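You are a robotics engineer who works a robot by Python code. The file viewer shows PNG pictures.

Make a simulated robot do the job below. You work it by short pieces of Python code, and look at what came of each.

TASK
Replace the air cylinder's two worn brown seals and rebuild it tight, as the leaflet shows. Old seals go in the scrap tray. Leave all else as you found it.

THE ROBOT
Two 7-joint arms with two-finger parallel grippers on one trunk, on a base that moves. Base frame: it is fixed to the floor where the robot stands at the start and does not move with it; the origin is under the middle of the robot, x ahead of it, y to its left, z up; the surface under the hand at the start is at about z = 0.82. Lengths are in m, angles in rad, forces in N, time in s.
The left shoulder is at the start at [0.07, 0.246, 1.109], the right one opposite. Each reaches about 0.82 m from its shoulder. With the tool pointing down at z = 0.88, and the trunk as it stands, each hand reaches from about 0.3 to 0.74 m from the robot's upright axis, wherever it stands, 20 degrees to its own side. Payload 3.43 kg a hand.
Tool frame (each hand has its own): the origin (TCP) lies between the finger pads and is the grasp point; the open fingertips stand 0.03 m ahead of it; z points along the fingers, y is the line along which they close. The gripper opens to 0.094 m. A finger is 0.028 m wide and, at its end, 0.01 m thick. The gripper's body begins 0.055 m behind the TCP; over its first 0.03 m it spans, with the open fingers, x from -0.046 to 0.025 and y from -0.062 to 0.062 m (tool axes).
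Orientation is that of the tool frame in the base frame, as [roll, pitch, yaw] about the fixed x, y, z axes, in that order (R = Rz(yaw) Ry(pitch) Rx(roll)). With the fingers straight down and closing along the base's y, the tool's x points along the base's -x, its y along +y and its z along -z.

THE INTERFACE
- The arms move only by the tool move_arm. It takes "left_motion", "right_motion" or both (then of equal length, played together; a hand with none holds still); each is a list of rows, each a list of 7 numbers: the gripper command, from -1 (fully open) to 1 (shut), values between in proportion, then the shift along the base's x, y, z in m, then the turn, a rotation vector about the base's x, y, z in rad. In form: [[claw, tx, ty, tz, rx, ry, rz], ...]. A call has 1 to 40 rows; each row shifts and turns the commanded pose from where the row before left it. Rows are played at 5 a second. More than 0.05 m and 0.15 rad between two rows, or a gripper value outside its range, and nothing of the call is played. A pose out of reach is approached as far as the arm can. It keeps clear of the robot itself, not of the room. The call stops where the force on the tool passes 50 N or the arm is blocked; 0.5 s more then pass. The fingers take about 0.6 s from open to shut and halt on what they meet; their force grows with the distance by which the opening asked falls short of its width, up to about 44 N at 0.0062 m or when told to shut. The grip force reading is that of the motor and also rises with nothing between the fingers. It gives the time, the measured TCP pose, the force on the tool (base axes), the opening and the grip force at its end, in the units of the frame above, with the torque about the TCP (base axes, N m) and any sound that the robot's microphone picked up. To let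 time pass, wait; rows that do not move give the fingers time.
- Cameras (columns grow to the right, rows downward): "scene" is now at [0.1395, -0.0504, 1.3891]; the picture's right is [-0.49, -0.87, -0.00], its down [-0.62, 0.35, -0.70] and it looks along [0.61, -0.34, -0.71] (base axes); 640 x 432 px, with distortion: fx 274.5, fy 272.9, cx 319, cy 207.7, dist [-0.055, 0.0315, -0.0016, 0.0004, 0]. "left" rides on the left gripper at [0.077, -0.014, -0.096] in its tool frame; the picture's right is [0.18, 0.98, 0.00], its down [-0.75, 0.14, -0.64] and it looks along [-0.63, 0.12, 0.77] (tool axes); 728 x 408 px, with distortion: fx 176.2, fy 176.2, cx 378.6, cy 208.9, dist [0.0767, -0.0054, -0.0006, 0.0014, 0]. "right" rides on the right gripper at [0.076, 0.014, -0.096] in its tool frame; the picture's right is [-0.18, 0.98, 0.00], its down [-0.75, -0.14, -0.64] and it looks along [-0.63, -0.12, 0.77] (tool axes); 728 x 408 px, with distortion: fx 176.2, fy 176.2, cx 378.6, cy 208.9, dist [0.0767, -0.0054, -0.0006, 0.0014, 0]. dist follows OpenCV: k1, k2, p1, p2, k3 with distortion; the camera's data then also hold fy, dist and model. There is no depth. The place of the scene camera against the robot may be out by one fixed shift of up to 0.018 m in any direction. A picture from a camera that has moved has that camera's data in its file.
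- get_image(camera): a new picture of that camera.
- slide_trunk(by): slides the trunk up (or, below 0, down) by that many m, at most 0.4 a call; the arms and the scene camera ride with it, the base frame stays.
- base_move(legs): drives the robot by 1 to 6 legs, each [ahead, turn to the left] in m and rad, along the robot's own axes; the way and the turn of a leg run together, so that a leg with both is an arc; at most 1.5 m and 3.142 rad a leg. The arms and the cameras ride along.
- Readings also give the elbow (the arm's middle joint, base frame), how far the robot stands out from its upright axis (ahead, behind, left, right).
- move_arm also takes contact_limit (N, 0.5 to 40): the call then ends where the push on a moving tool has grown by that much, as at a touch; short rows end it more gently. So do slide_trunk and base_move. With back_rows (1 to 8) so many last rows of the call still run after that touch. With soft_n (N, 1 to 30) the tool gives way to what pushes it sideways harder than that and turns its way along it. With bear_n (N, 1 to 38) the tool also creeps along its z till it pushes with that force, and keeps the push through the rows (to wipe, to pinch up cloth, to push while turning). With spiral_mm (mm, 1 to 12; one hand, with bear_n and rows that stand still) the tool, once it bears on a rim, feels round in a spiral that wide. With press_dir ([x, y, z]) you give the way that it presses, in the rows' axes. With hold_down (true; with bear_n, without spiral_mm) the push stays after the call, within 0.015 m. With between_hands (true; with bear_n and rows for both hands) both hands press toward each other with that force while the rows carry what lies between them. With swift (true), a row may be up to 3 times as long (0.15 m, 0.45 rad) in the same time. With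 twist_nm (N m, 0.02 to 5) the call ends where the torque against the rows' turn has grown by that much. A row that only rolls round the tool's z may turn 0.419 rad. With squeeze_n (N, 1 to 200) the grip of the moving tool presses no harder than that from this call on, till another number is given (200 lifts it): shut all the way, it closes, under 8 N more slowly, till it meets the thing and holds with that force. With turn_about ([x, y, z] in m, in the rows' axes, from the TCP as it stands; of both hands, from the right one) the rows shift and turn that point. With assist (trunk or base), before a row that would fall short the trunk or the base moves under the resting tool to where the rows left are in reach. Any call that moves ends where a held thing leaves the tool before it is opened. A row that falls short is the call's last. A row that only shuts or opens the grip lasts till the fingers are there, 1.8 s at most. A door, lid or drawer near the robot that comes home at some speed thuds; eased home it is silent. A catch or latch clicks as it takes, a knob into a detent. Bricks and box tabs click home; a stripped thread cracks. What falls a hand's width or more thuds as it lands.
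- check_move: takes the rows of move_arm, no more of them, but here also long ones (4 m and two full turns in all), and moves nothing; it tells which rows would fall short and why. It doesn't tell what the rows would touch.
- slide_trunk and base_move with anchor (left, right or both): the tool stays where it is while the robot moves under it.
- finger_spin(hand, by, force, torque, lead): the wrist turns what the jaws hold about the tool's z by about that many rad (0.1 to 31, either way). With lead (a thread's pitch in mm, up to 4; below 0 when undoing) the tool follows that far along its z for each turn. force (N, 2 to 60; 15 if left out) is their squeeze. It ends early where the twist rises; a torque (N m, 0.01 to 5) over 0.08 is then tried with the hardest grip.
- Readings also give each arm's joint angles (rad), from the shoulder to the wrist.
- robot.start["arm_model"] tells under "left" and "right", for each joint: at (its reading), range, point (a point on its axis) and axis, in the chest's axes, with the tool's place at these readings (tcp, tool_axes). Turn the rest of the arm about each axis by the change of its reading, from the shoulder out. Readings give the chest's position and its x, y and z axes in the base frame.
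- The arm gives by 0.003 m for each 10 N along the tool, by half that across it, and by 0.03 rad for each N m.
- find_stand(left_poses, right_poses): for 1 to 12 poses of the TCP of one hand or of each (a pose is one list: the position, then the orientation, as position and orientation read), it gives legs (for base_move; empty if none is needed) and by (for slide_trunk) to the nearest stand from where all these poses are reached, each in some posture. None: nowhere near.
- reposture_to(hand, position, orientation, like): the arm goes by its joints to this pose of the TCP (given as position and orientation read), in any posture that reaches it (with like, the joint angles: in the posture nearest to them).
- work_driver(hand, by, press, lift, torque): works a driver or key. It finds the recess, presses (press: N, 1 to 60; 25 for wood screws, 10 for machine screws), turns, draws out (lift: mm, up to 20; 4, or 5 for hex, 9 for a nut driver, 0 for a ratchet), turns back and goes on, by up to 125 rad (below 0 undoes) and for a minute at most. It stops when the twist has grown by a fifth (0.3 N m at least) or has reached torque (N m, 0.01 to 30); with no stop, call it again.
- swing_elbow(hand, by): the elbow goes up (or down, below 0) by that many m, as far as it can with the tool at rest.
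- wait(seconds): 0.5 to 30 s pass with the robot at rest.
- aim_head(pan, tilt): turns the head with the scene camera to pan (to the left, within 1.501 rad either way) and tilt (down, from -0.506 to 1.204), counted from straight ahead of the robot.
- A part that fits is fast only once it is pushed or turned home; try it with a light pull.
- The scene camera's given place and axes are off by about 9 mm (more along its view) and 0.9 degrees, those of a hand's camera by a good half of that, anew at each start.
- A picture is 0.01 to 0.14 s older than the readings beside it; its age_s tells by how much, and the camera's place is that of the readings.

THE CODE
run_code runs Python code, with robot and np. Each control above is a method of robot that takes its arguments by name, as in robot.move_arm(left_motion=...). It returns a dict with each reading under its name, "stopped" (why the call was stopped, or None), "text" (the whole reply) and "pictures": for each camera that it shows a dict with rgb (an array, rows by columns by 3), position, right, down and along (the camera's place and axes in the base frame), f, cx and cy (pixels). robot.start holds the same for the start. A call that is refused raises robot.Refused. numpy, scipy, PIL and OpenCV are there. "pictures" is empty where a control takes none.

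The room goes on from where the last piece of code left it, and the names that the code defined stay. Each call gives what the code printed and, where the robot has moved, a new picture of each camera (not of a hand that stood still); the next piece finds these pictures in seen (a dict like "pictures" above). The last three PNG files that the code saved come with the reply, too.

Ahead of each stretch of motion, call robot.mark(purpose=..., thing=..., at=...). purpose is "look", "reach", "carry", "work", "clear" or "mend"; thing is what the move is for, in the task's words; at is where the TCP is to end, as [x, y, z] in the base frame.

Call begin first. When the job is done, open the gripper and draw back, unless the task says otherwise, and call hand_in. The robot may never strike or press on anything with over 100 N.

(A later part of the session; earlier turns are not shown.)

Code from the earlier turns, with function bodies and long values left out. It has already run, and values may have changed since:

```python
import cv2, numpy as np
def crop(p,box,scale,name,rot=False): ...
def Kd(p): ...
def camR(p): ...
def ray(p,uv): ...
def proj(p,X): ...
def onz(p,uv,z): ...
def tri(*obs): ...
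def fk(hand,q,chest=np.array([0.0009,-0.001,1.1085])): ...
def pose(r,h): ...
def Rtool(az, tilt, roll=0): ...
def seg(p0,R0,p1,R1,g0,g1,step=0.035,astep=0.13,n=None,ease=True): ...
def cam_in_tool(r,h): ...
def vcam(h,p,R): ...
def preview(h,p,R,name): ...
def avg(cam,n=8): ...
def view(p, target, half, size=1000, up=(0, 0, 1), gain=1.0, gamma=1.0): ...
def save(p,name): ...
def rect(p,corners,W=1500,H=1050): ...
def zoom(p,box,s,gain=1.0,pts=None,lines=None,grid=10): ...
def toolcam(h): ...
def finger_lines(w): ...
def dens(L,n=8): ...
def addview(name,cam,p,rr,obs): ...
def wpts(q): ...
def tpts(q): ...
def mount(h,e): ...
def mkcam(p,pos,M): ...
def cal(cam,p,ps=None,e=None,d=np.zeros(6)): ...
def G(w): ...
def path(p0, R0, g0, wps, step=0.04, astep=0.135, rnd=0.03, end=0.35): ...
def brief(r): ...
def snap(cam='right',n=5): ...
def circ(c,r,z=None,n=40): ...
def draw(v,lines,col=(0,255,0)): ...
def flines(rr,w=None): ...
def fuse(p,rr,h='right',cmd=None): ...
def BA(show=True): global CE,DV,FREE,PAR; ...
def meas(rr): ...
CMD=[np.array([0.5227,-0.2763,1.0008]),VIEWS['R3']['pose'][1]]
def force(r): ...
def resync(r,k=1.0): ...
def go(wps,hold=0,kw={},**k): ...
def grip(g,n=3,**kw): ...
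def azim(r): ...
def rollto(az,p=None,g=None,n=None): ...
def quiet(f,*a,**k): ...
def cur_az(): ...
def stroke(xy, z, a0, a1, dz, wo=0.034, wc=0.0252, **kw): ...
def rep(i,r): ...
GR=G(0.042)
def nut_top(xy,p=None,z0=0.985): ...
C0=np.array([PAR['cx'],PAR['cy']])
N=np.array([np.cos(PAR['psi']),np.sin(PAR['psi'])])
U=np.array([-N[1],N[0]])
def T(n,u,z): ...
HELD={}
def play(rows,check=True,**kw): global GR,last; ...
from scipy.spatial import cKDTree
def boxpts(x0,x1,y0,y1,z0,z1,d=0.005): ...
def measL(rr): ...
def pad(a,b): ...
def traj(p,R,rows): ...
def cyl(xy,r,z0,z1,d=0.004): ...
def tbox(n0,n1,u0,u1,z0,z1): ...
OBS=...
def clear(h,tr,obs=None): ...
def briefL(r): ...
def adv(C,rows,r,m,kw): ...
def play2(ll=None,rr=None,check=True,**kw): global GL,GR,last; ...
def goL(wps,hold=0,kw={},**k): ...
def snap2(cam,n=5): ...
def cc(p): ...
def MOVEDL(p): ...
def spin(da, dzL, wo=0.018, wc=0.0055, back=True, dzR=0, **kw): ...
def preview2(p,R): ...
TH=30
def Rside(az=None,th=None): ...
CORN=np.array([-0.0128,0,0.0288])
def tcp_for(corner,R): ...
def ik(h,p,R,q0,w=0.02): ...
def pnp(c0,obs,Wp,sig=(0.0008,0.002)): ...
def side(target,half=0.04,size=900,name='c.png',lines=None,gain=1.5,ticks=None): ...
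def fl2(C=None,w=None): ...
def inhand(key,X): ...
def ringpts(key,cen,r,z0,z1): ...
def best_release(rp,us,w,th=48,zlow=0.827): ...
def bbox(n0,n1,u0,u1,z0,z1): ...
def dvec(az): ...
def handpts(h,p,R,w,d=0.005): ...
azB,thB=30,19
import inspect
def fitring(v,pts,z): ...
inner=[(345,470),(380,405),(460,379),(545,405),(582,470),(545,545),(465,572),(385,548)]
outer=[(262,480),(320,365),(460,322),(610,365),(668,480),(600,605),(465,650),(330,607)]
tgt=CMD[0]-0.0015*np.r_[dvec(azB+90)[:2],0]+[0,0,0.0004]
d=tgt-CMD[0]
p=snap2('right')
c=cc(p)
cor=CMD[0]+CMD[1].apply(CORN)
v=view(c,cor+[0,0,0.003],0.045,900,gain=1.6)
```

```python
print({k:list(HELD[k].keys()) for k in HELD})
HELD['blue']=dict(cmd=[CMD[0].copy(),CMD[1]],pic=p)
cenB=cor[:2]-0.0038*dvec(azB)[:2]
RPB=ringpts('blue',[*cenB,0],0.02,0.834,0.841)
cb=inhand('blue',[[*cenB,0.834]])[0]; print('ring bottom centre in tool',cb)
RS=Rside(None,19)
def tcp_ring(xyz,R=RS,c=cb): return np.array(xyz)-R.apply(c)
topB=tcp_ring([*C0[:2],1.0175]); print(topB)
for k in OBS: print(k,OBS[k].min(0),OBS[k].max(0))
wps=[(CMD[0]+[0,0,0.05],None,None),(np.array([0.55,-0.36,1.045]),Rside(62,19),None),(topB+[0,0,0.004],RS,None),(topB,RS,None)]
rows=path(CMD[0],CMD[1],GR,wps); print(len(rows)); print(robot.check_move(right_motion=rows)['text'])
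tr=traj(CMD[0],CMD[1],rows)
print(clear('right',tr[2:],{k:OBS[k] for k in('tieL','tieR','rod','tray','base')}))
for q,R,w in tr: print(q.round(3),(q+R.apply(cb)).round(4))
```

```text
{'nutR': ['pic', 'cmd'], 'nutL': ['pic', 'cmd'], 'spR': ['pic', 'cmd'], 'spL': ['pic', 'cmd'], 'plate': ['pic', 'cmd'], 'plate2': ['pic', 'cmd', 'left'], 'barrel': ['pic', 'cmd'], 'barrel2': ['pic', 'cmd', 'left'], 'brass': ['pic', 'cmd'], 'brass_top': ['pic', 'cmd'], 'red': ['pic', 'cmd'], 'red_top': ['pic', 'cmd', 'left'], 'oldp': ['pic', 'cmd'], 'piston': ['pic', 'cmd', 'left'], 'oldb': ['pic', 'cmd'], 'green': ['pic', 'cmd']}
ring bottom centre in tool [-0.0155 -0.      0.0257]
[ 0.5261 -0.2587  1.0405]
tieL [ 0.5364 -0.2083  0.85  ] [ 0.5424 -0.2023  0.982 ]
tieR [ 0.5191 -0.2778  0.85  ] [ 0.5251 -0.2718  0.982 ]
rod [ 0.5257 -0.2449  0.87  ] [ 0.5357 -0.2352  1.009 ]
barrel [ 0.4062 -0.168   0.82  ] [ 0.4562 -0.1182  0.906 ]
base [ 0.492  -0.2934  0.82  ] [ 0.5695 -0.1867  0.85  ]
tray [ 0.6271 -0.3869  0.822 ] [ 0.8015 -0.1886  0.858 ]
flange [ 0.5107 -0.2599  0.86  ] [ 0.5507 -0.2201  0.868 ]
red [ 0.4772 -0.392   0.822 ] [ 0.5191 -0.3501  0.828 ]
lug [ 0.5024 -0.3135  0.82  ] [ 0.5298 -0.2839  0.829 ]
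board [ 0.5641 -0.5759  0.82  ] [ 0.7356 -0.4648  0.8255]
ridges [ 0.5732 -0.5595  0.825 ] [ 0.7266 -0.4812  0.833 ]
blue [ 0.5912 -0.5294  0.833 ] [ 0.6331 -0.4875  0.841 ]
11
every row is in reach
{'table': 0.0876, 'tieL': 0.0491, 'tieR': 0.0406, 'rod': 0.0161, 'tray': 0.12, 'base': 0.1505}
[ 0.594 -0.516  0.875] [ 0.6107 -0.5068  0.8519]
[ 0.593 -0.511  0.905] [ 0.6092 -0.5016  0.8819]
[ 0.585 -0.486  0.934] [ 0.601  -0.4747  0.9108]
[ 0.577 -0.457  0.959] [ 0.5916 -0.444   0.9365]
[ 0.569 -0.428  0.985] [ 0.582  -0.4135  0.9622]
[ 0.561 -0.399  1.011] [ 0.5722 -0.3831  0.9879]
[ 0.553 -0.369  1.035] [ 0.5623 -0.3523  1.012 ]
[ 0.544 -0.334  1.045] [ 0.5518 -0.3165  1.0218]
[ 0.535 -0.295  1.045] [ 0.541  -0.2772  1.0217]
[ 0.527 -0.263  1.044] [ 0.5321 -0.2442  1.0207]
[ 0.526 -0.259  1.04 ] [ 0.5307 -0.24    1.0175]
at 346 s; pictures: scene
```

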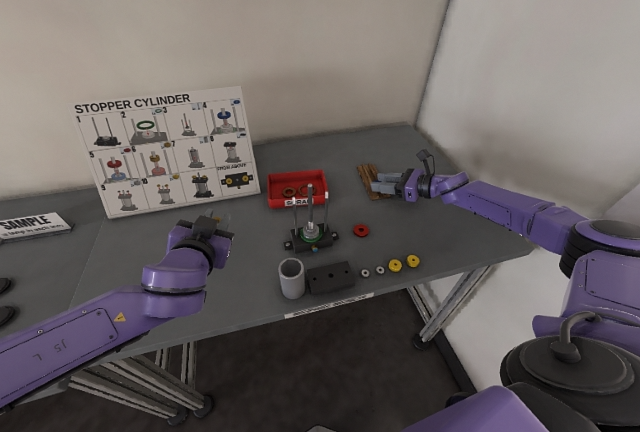

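```python
topB=tcp_ring([*C0[:2],1.0185])-[0,0.001,0]
robot.mark(purpose='carry',thing='blue seal',at=tcp_ring([*C0[:2],0.869]).tolist())
wps=[(CMD[0]+[0,0,0.05],None,None),(np.array([0.55,-0.36,1.048]),Rside(62,19),None),(topB+[0,0,0.005],RS,None),(topB,RS,None)]
r=go(wps,hold=1,step=0.034)
p=snap2('right'); c=cc(p); rc=CMD[0]+CMD[1].apply(cb)
v=view(c,rc,0.045,900,gain=1.5); save(draw(v,fl2()+[circ(rc+[0,0,0.007],0.02),circ(rc+[0,0,0.007],0.0117)]),'a.png')
pl,vl=side([*C0[:2],1.01],0.05,900,'c.png',lines=[circ(rc,0.02),circ(rc+[0,0,0.007],0.02),circ([*C0[:2],1.0095],0.005)])
```

```text
t 349.2 stop None p [ 0.5268 -0.2595  1.0435] z-axis [ 0.2345  0.9173 -0.3219] F [-0.5, 0.6, -0.3] T [-0.01, -0.03, 0.01] w 0.0384 gf 21.6 q [1.11, 1.339, 2.08, 1.724, 2.281, 1.211, -1.609] elb [0.1589, -0.5219, 1.0812]
    right joints allow a turn about the tool's z of: [4.712, -1.396]
   cmd [ 0.5261 -0.2597  1.0415] meas-cmd mm [ 0.6 -0.3  1.1] mrad [ 2.2 -5.5 -5.2] rows 14
at 349 s; pictures: scene, right, a.png, c.png
```

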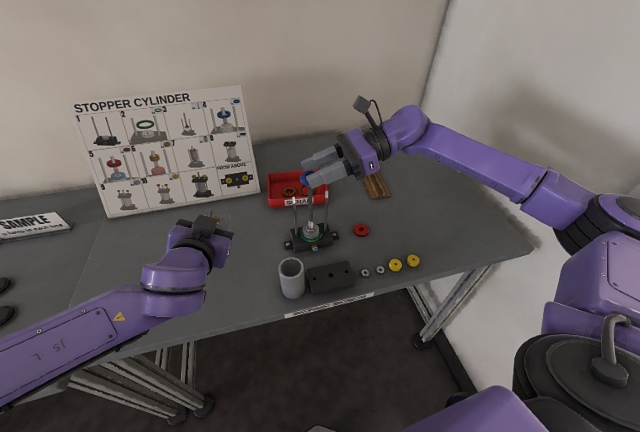

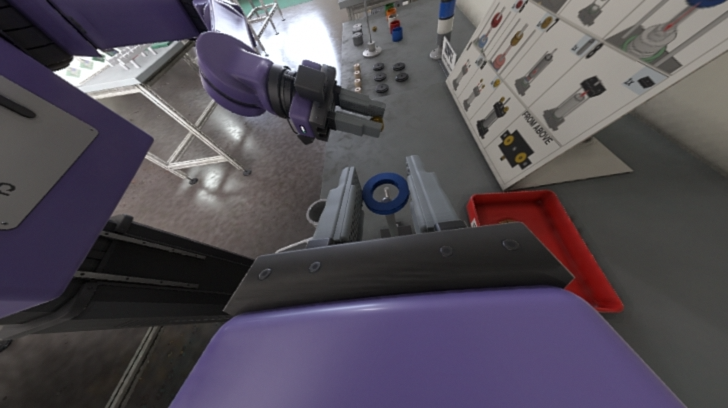

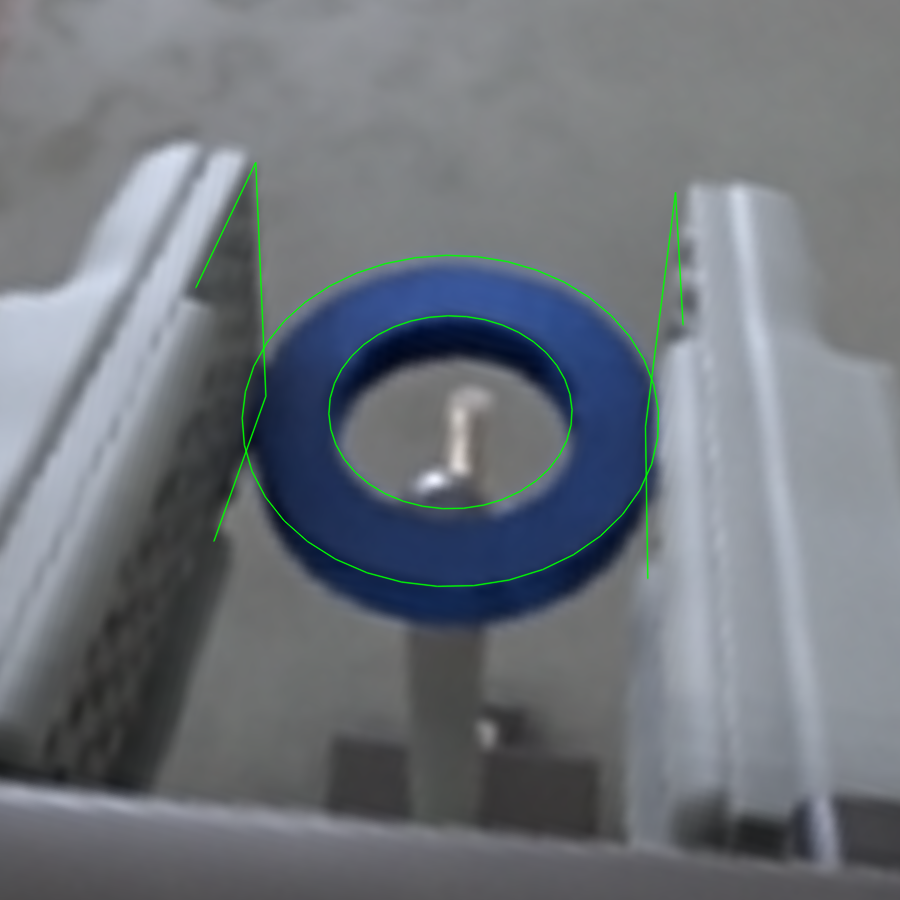

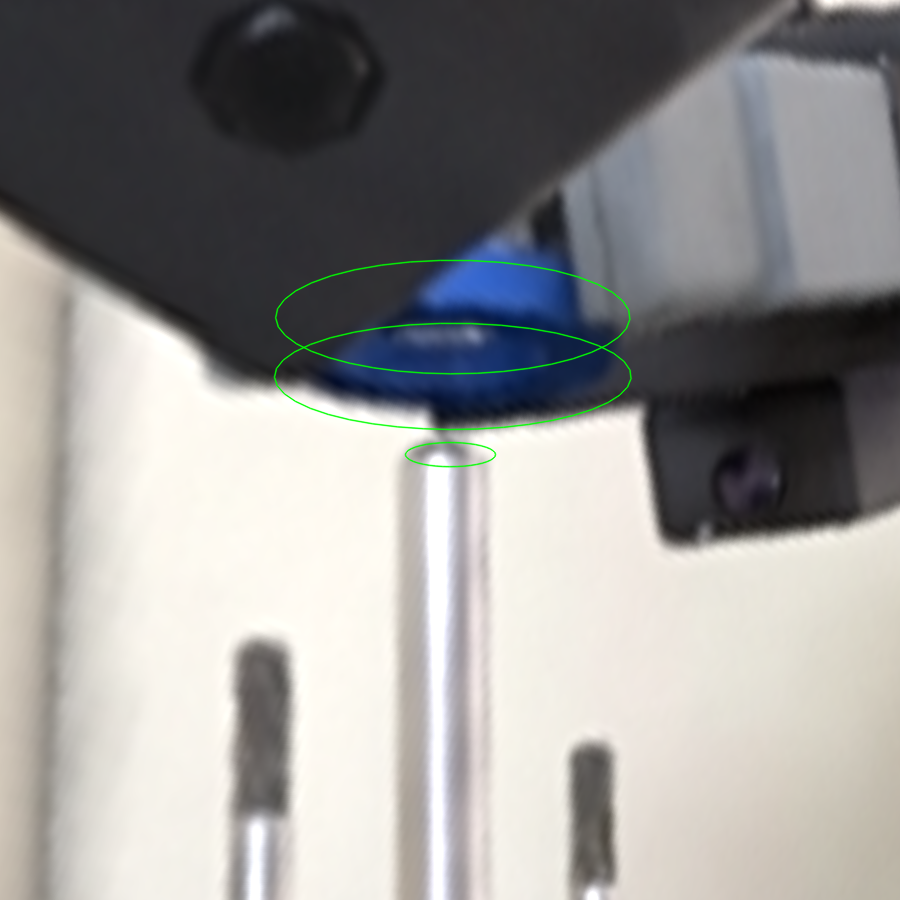

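```python
pre=tcp_ring([*C0[:2],0.882])-[0,0.001,0]
rows=path(CMD[0],CMD[1],GR,[(pre,RS,None)],step=0.025)
tr=traj(CMD[0],CMD[1],rows)+[(pre-[0,0,0.014],RS,0.0384)]
cl=clear('right',tr,{k:OBS[k] for k in('tieL','tieR','rod','tray','base','flange','lug','red')}); print(cl)
assert min(cl[k] for k in('tieR','tieL','base','lug','red','table'))>0.004
r=play(rows+[[GR,0,0,0,0,0,0]])
p=snap2('right'); c=cc(p); rc=CMD[0]+CMD[1].apply(cb)
v=view(c,rc,0.045,900,gain=1.5); save(draw(v,fl2()+[circ(rc+[0,0,0.007],0.02),circ(rc+[0,0,0.007],0.0117)]),'a.png')
pl,vl=side([*C0[:2],0.875],0.04,900,'c.png',lines=[])
```

```text
{'table': 0.0449, 'tieL': 0.0265, 'tieR': 0.0146, 'rod': 0.0126, 'tray': 0.0626, 'base': 0.0186, 'flange': 0.001, 'lug': 0.0391, 'red': 0.0442}
t 351.2 stop None p [ 0.5278 -0.2593  0.9048] z-axis [ 0.2355  0.917  -0.3219] F [-0.6, 0.5, 0.1] T [0.01, 0.0, -0.01] w 0.0384 gf 21.8 q [0.913, 1.262, 1.962, 1.618, 2.398, 1.105, -1.927] elb [0.1678, -0.5135, 1.0514]
    right joints allow a turn about the tool's z of: [5.061, -1.222]
   cmd [ 0.5261 -0.2597  0.905 ] meas-cmd mm [ 1.4  0.3 -0.4] mrad [ 2.3 -6.8 -4.8] rows 9
at 351 s; pictures: scene, right, a.png, c.png
```

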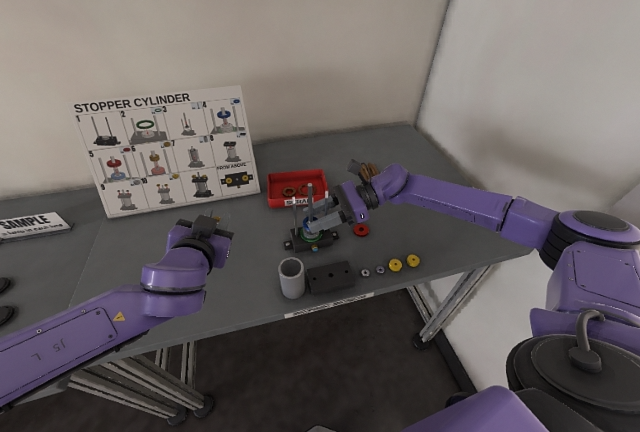

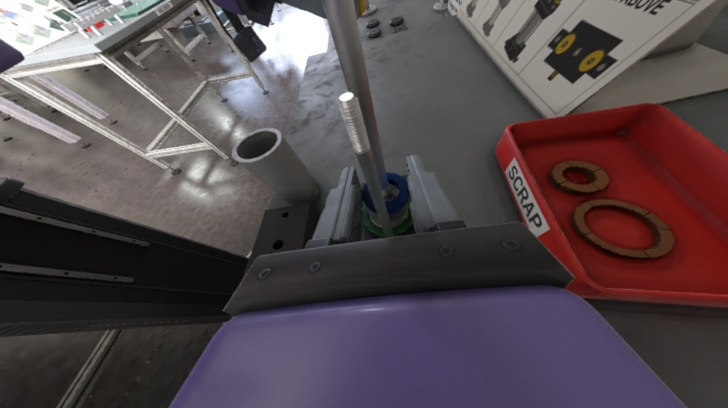

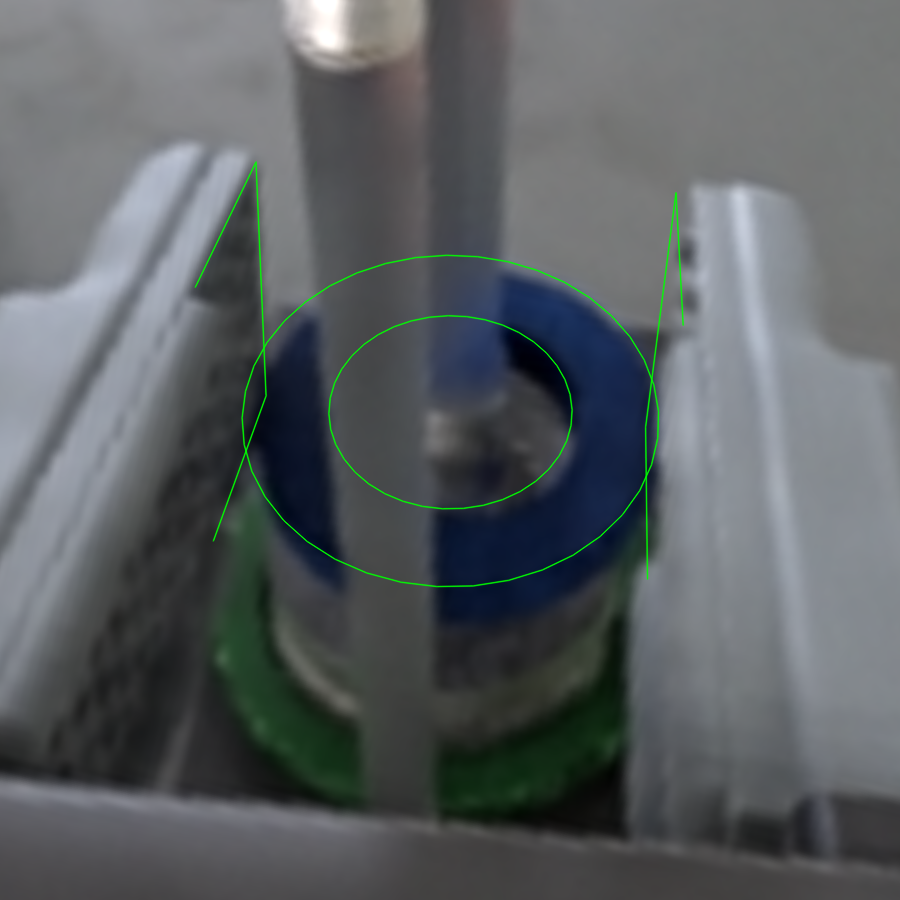

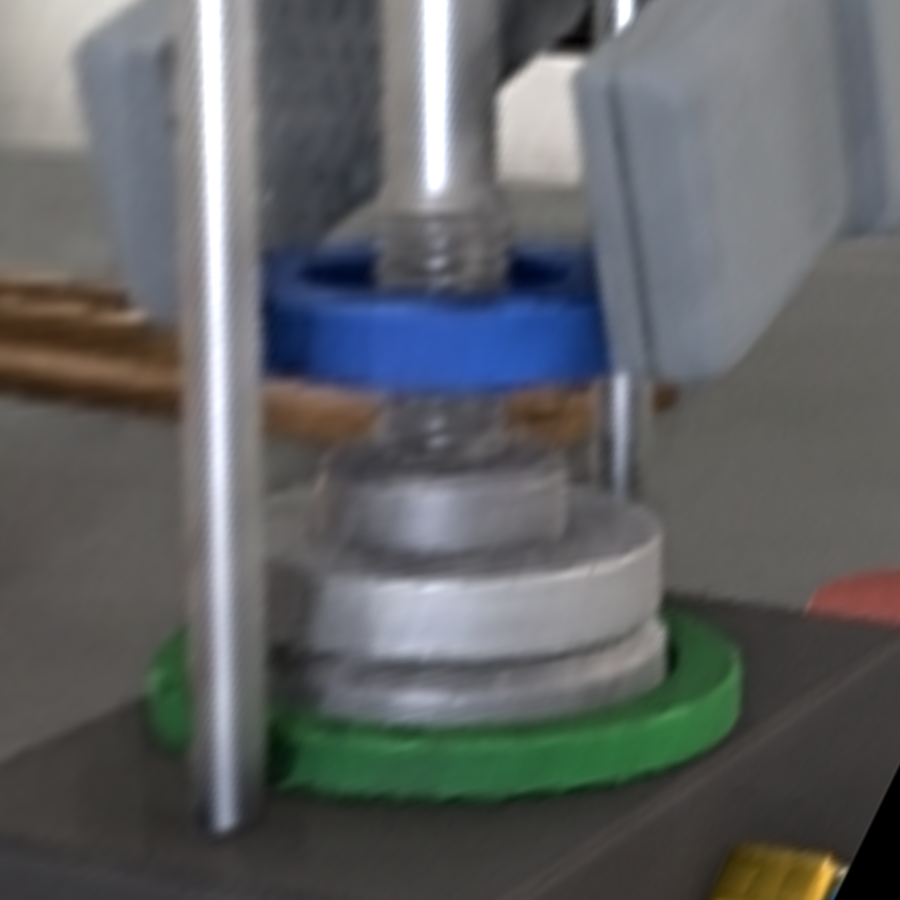

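```python
N3=np.r_[N[:2],0];U3=np.r_[U[:2],0]
d=-0.001*N3+0.0003*U3
rows=[[GR,*(d+[0,0,-0.003]),0,0,0]]+[[GR,0,0,-0.0028,0,0,0]]*4+[[GR,0,0,0,0,0,0]]*2
r=play(rows,contact_limit=3)
p=snap2('right'); c=cc(p); rc=CMD[0]+CMD[1].apply(cb); print(rc)
v=view(c,rc,0.045,900,gain=1.5); save(draw(v,fl2()),'a.png')
pl,vl=side([*C0[:2],0.875],0.04,900,'c.png',lines=[])
```

```text
t 352.8 stop None p [ 0.5256 -0.2596  0.891 ] z-axis [ 0.2355  0.917  -0.3219] F [0.4, 0.7, -0.3] T [-0.03, 0.03, -0.01] w 0.0384 gf 21.5 q [0.895, 1.251, 1.953, 1.602, 2.409, 1.1, -1.957] elb [0.169, -0.5146, 1.0405]
    right_mean force: [0.24, -0.07, -0.07]
    right joints allow a turn about the tool's z of: [5.061, -1.047]
   cmd [ 0.5252 -0.2592  0.8908] meas-cmd mm [ 0.7 -0.5  0.5] mrad [ 2.6 -6.1 -5.2] rows 7
[ 0.5298 -0.2405  0.8678]
at 353 s; pictures: scene, right, a.png, c.png
```

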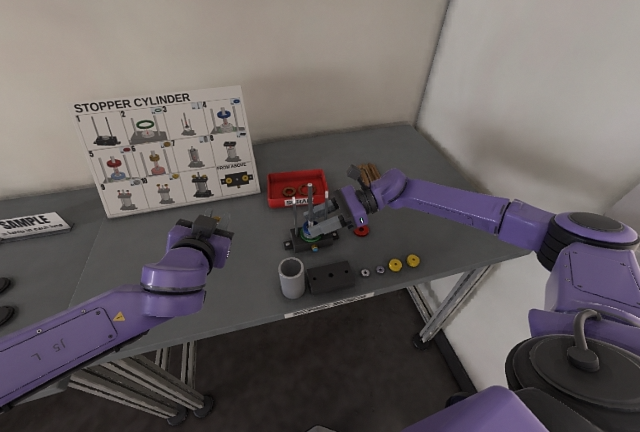

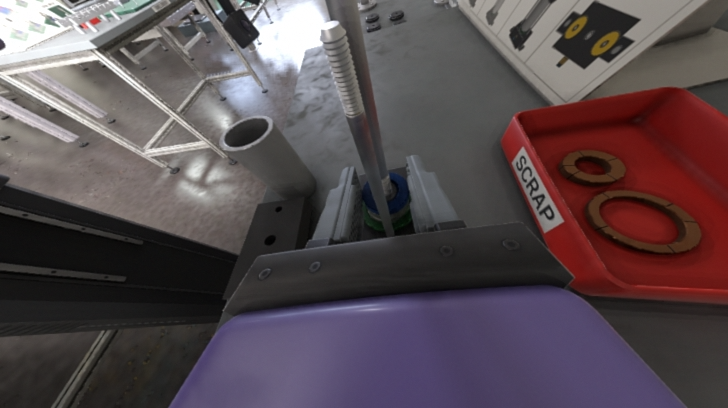

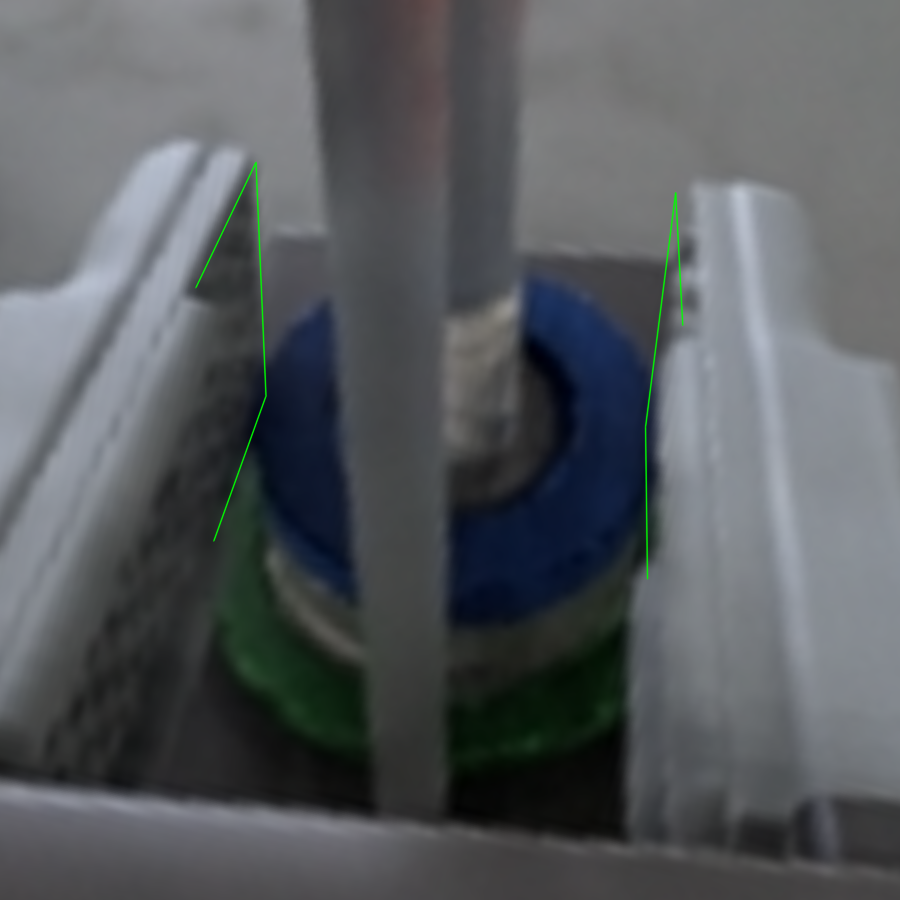

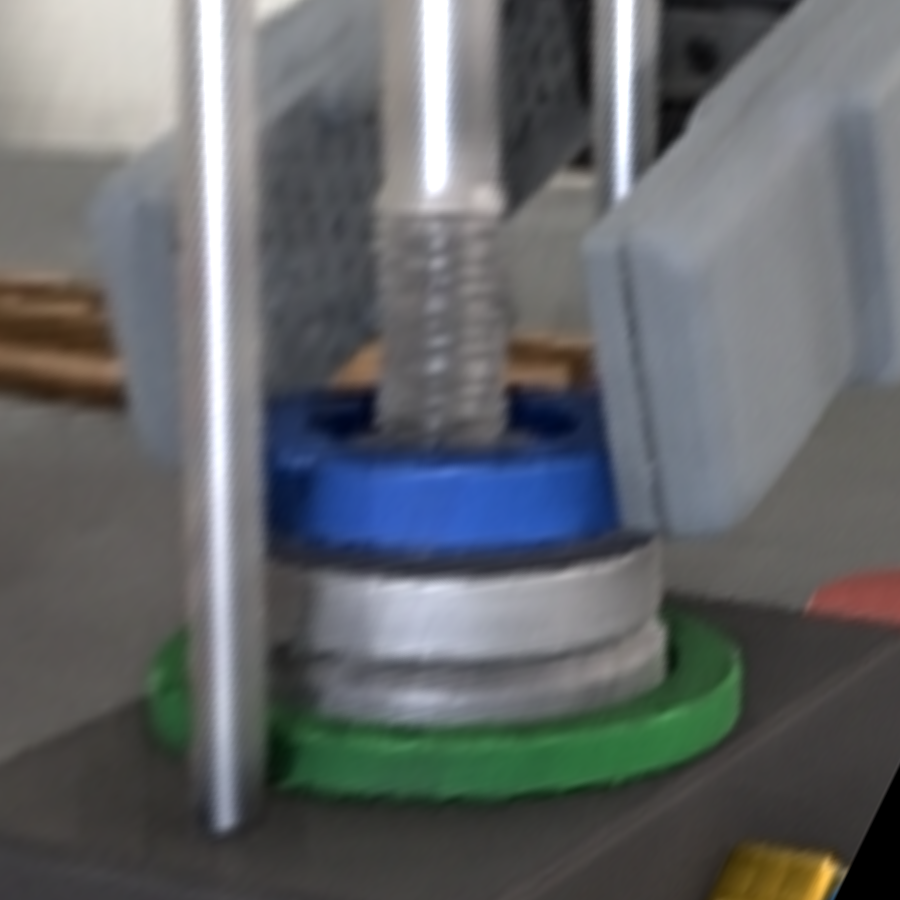

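```python
pb=HELD['blue']['pic']; vb=view(cc(pb),[0.4981,-0.371,0.8285],0.04,800,gain=1.3)
save(draw(vb,[circ([0.4981,-0.371,0.8285],0.019),circ([0.4981,-0.371,0.8285],0.0065)]),'a.png')
pl,vl=side([0.4981,-0.371,0.8285],0.04,800,'b.png',lines=[circ([0.4981,-0.371,0.8285],0.019)])
for th in(20,22,23,24,25,27,30):
    R=Rside(None,th); q=tcp_for([0.4981,-0.371,0.8222],R)+0.0055*U3
    print(th,clear('right',[(q,R,0.05)],{k:OBS[k] for k in('lug','base','tieR','board')}), 'other low', np.sort(handpts('right',q,R,0.05)[:,2])[:3], handpts('right',q,R,0.05)[np.linalg.norm(handpts('right',q,R,0.05)-q,axis=1)>0.055][:,2].min())
```

```text
20 {'table': -0.0008, 'lug': 0.052, 'base': 0.0718, 'tieR': 0.0847, 'board': 0.0455} other low [0.8197 0.8197 0.8197] 0.8196634930005989
22 {'table': 0.0008, 'lug': 0.0511, 'base': 0.071, 'tieR': 0.0839, 'board': 0.0465} other low [0.8213 0.8213 0.8213] 0.822809528556636
23 {'table': 0.0008, 'lug': 0.0506, 'base': 0.0706, 'tieR': 0.0835, 'board': 0.047} other low [0.8213 0.8213 0.8213] 0.8243825074327802
24 {'table': 0.0008, 'lug': 0.0502, 'base': 0.0701, 'tieR': 0.0831, 'board': 0.0476} other low [0.8213 0.8213 0.8213] 0.8259548214960177
25 {'table': 0.0008, 'lug': 0.0498, 'base': 0.0697, 'tieR': 0.0827, 'board': 0.0482} other low [0.8213 0.8213 0.8213] 0.8275259918042539
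27 {'table': 0.0008, 'lug': 0.0489, 'base': 0.0689, 'tieR': 0.082, 'board': 0.0495} other low [0.8213 0.8213 0.8213] 0.8306629872751202
30 {'table': 0.0007, 'lug': 0.0476, 'base': 0.0677, 'tieR': 0.0809, 'board': 0.0517} other low [0.8212 0.8212 0.8212] 0.8353479565943567
at 353 s; pictures: a.png, b.png
```

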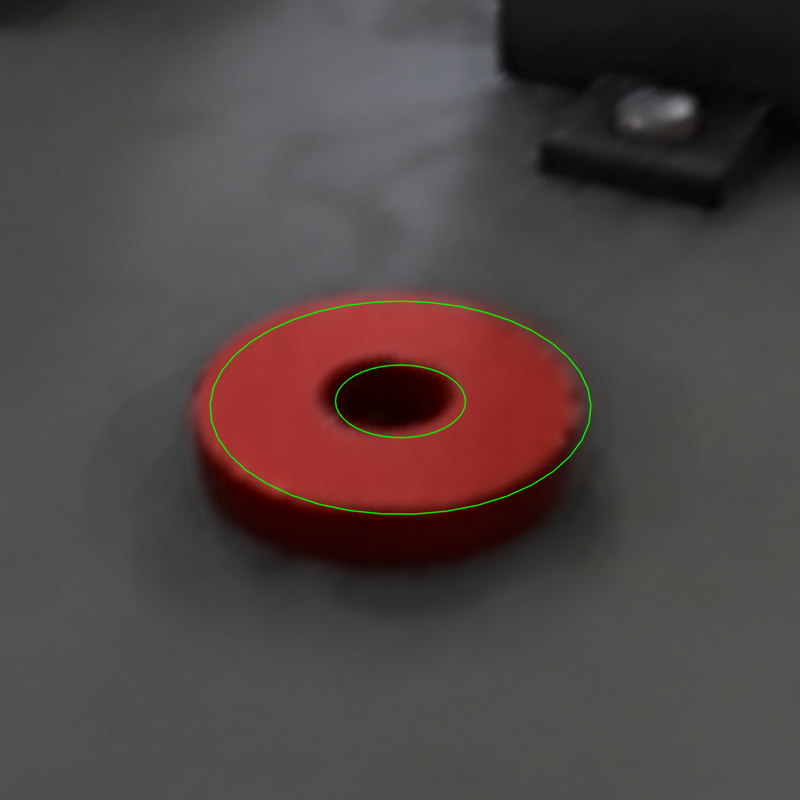

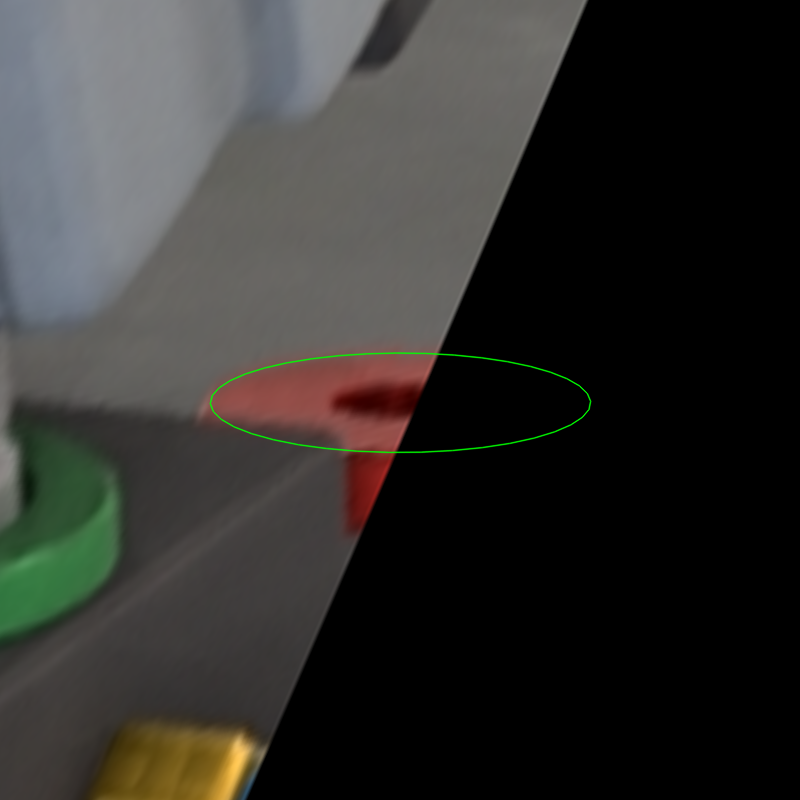

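```python
cenR=onz(vb,(386,394),0.8285)[:2]; print(cenR)
RR=Rside(None,24)
gR=tcp_for([*cenR,0.8225],RR)+0.0055*U3-[0.0007,0,0]
robot.mark(purpose='clear',thing='blue seal',at=(CMD[0]-0.07*U3).tolist())
r=play([[GR,0,0,-0.0008,0,0,0],[G(0.054),0,0,0,0,0,0],[G(0.054),0,0,0,0,0,0]],check=False)
pre=gR+[0,0,0.012]
rows=path(CMD[0],CMD[1],GR,[(CMD[0]-0.075*U3+[0,0,0.004],None,None),(pre+[0,0,0.015],RR,None),(pre,RR,None)],step=0.03,rnd=0.02)
cl=clear('right',traj(CMD[0],CMD[1],rows),{k:OBS[k] for k in('tieL','tieR','rod','base','flange','lug','red','board')}); print(cl)
assert min(cl.values())>0.003
robot.mark(purpose='reach',thing='red disc',at=gR.tolist())
r=play(rows+[[GR,0,0,0,0,0,0]])
p=snap2('right'); c=cc(p)
v=view(c,[*cenR,0.8285],0.045,900,gain=1.5); save(draw(v,fl2()+[circ([*cenR,0.8285],0.019),circ([*cenR,0.8285],0.0065)]),'a.png')
pl,vl=side([*C0[:2],0.875],0.04,900,'c.png',lines=[])
```

```text
[ 0.4965 -0.3702]
t 353.7 stop None p [ 0.5276 -0.2579  0.8915] z-axis [ 0.2334  0.9172 -0.3229] F [-0.7, -0.4, 0.1] T [0.0, -0.01, -0.02] w 0.0535 gf 0.1 q [0.894, 1.246, 1.951, 1.599, 2.409, 1.098, -1.958] elb [0.1692, -0.5108, 1.0447]
    right_mean force: [0.09, 0.19, 0.3]
    right joints allow a turn about the tool's z of: [5.061, -1.047]
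   cmd [ 0.5252 -0.2592  0.89  ] meas-cmd mm [2.  1.  0.8] mrad [ 2.5 -5.  -4. ] rows 3
{'table': 0.0131, 'tieL': 0.0418, 'tieR': 0.0233, 'rod': 0.0214, 'base': 0.0183, 'flange': 0.0078, 'lug': 0.0416, 'red': 0.007, 'board': 0.0556}
t 355.6 stop None p [ 0.4929 -0.3833  0.8565] z-axis [ 0.2196  0.8872 -0.4057] F [0.5, -0.6, 0.0] T [0.03, 0.01, 0.0] w 0.0535 gf 0.0 q [0.874, 1.37, 1.892, 1.386, 2.351, 1.421, -2.243] elb [0.1432, -0.5238, 1.0602]
    right joints allow a turn about the tool's z of: [5.236, -0.698]
   cmd [ 0.492  -0.3854  0.8579] meas-cmd mm [ 1.2  1.5 -1.1] mrad [ 1.3  1.5 -0.7] rows 8
at 356 s; pictures: scene, right, a.png, c.png
```

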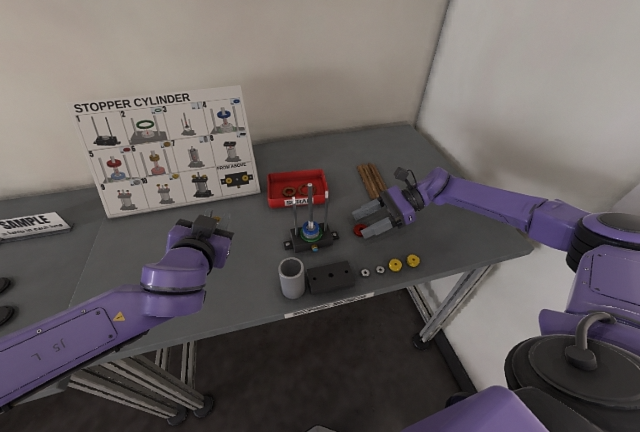

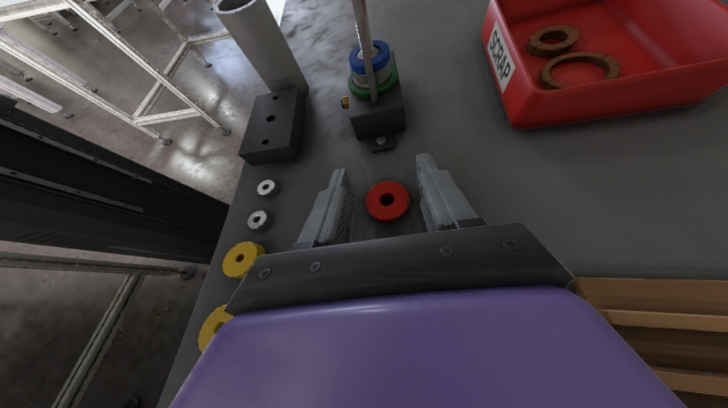

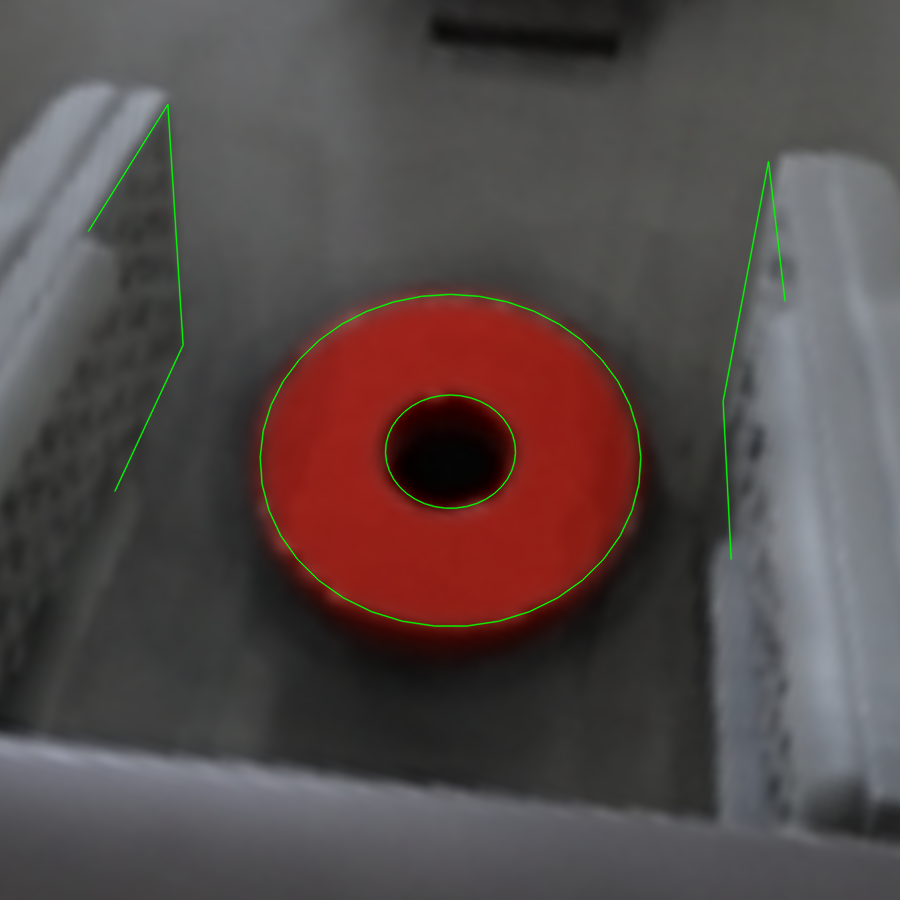

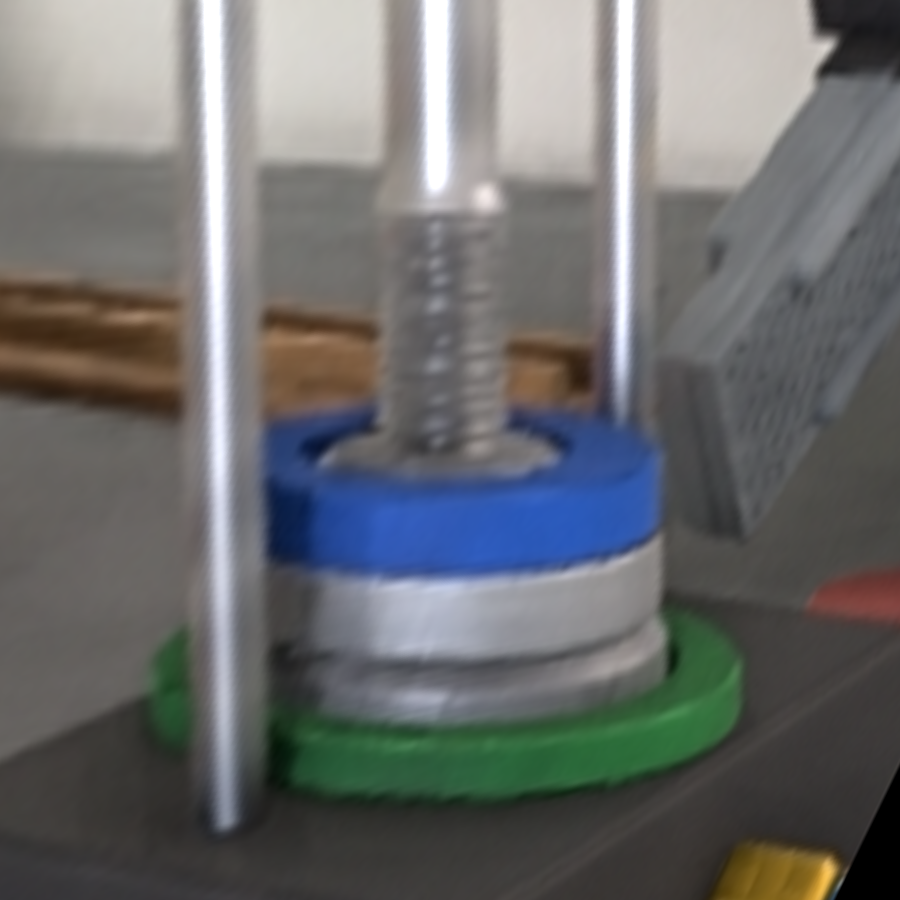

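```python
d=gR-CMD[0]+[0,0,0.0003]
r=play([[G(0.05),*(d*0.45),0,0,0],[G(0.047),*(d*0.35),0,0,0],[G(0.047),*(d*0.2),0,0,0],[G(0.047),0,0,0,0,0,0]],contact_limit=3)
r=grip(G(0.0345),3)
p=snap2('right'); c=cc(p)
v=view(c,[*cenR,0.8285],0.045,900,gain=1.5); save(draw(v,fl2()+[circ([*cenR,0.8285],0.019),circ([*cenR,0.8285],0.0065)]),'a.png')
```

```text
t 356.6 stop None p [ 0.4937 -0.3843  0.8478] z-axis [ 0.2196  0.8872 -0.4057] F [0.2, 0.1, 0.6] T [-0.01, 0.0, -0.02] w 0.047 gf 0.0 q [0.864, 1.354, 1.883, 1.367, 2.358, 1.417, -2.264] elb [0.1439, -0.5238, 1.0566]
    right joints allow a turn about the tool's z of: [5.236, -0.698]
   cmd [ 0.492  -0.3854  0.8462] meas-cmd mm [1.7 1.1 1.5] mrad [ 1.7  1.  -0.7] rows 4
t 357.5 stop None p [ 0.4936 -0.3832  0.8486] z-axis [ 0.2233  0.8867 -0.4048] F [-0.4, -0.7, 1.0] T [-0.02, 0.01, 0.01] w 0.0365 gf 13.4 q [0.862, 1.356, 1.881, 1.368, 2.36, 1.415, -2.265] elb [0.1439, -0.5238, 1.0566]
    right_mean force: [0.23, 0.19, 0.76]
    right joints allow a turn about the tool's z of: [5.236, -0.698]
   cmd [ 0.492  -0.3854  0.8462] meas-cmd mm [1.2 1.6 1.4] mrad [ 1.6  1.8 -3.4] rows 3
at 358 s; pictures: scene, right, a.png
```

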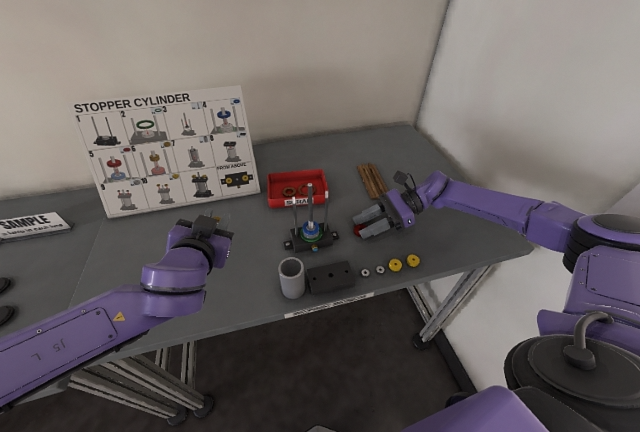

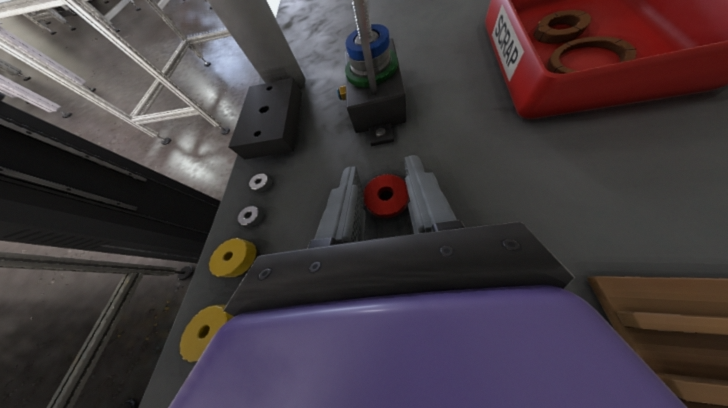

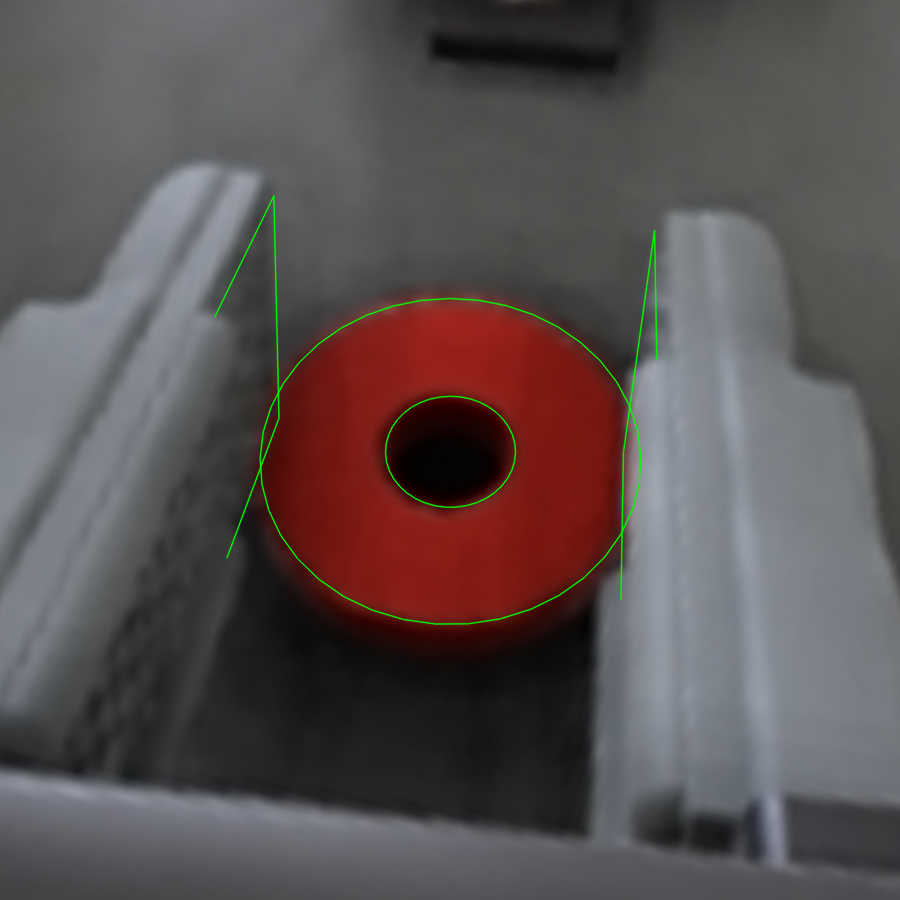

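```python
HELD['red2']=dict(cmd=[CMD[0].copy(),CMD[1]],pic=p)
ps=p['ps']; cr=ps[1].inv().apply(np.r_[cenR,0.8205]-ps[0]); print(cr, ps[0]-CMD[0])
topR=tcp_ring([*C0[:2],1.0135],RR,cr)-[0.0008,0.0005,0]; print(topR)
robot.mark(purpose='carry',thing='red disc',at=tcp_ring([*C0[:2],0.875],RR,cr).tolist())
wps=[(CMD[0]+[0,0,0.09]+0.01*U3,None,None),(topR-0.06*U3+[0,0,0.008],None,None),(topR+[0,0,0.006],None,None),(topR,None,None)]
rows=path(CMD[0],CMD[1],GR,wps,step=0.033)
tr=traj(CMD[0],CMD[1],rows)
print(clear('right',tr[1:],{k:OBS[k] for k in('tieL','tieR','rod','base')}))
D=np.vstack([circ([0,0,0],0.0195,0),circ([0,0,0],0.0195,0.008)])
print([round(min(cKDTree(np.vstack([OBS['tieR'],OBS['rod']])).query(D+q+R.apply(cr))[0]),4) for q,R,w in tr])
r=play(rows+[[GR,0,0,0,0,0,0]])
p=snap2('right'); c=cc(p); rc=p['ps'][0]+p['ps'][1].apply(cr); print(rc)
v=view(c,rc,0.035,900,gain=1.5); save(draw(v,[circ(rc+[0,0,0.008],0.0195),circ(rc+[0,0,0.008],0.0065),circ([*C0[:2],1.0095],0.005)]),'a.png')
pl,vl=side([*C0[:2],1.01],0.035,900,'c.png',lines=[])
```

```text
[-0.0186  0.0003  0.0243] [0.0006 0.001  0.0011]
[ 0.5261 -0.2546  1.0403]
{'table': 0.0409, 'tieL': 0.046, 'tieR': 0.0374, 'rod': 0.0142, 'base': 0.0746}
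[np.float64(0.0766), np.float64(0.0732), np.float64(0.0695), np.float64(0.0611), np.float64(0.047), np.float64(0.0316), np.float64(0.0226), np.float64(0.0308), np.float64(0.0112), np.float64(0.015), np.float64(0.0143)]
t 360.3 stop None p [ 0.5282 -0.253   1.0417] z-axis [ 0.2233  0.8867 -0.4048] F [-0.1, 0.9, 0.2] T [0.04, 0.01, 0.02] w 0.0365 gf 12.4 q [1.127, 1.309, 2.108, 1.731, 2.135, 1.251, -1.501] elb [0.1663, -0.5155, 1.0821]
    right joints allow a turn about the tool's z of: [4.538, -1.571]
   cmd [ 0.5261 -0.2546  1.0403] meas-cmd mm [1.9 1.1 1. ] mrad [ 2.2  2.8 -3.7] rows 12
[ 0.5312 -0.2397  1.0144]
at 360 s; pictures: scene, right, a.png, c.png
```

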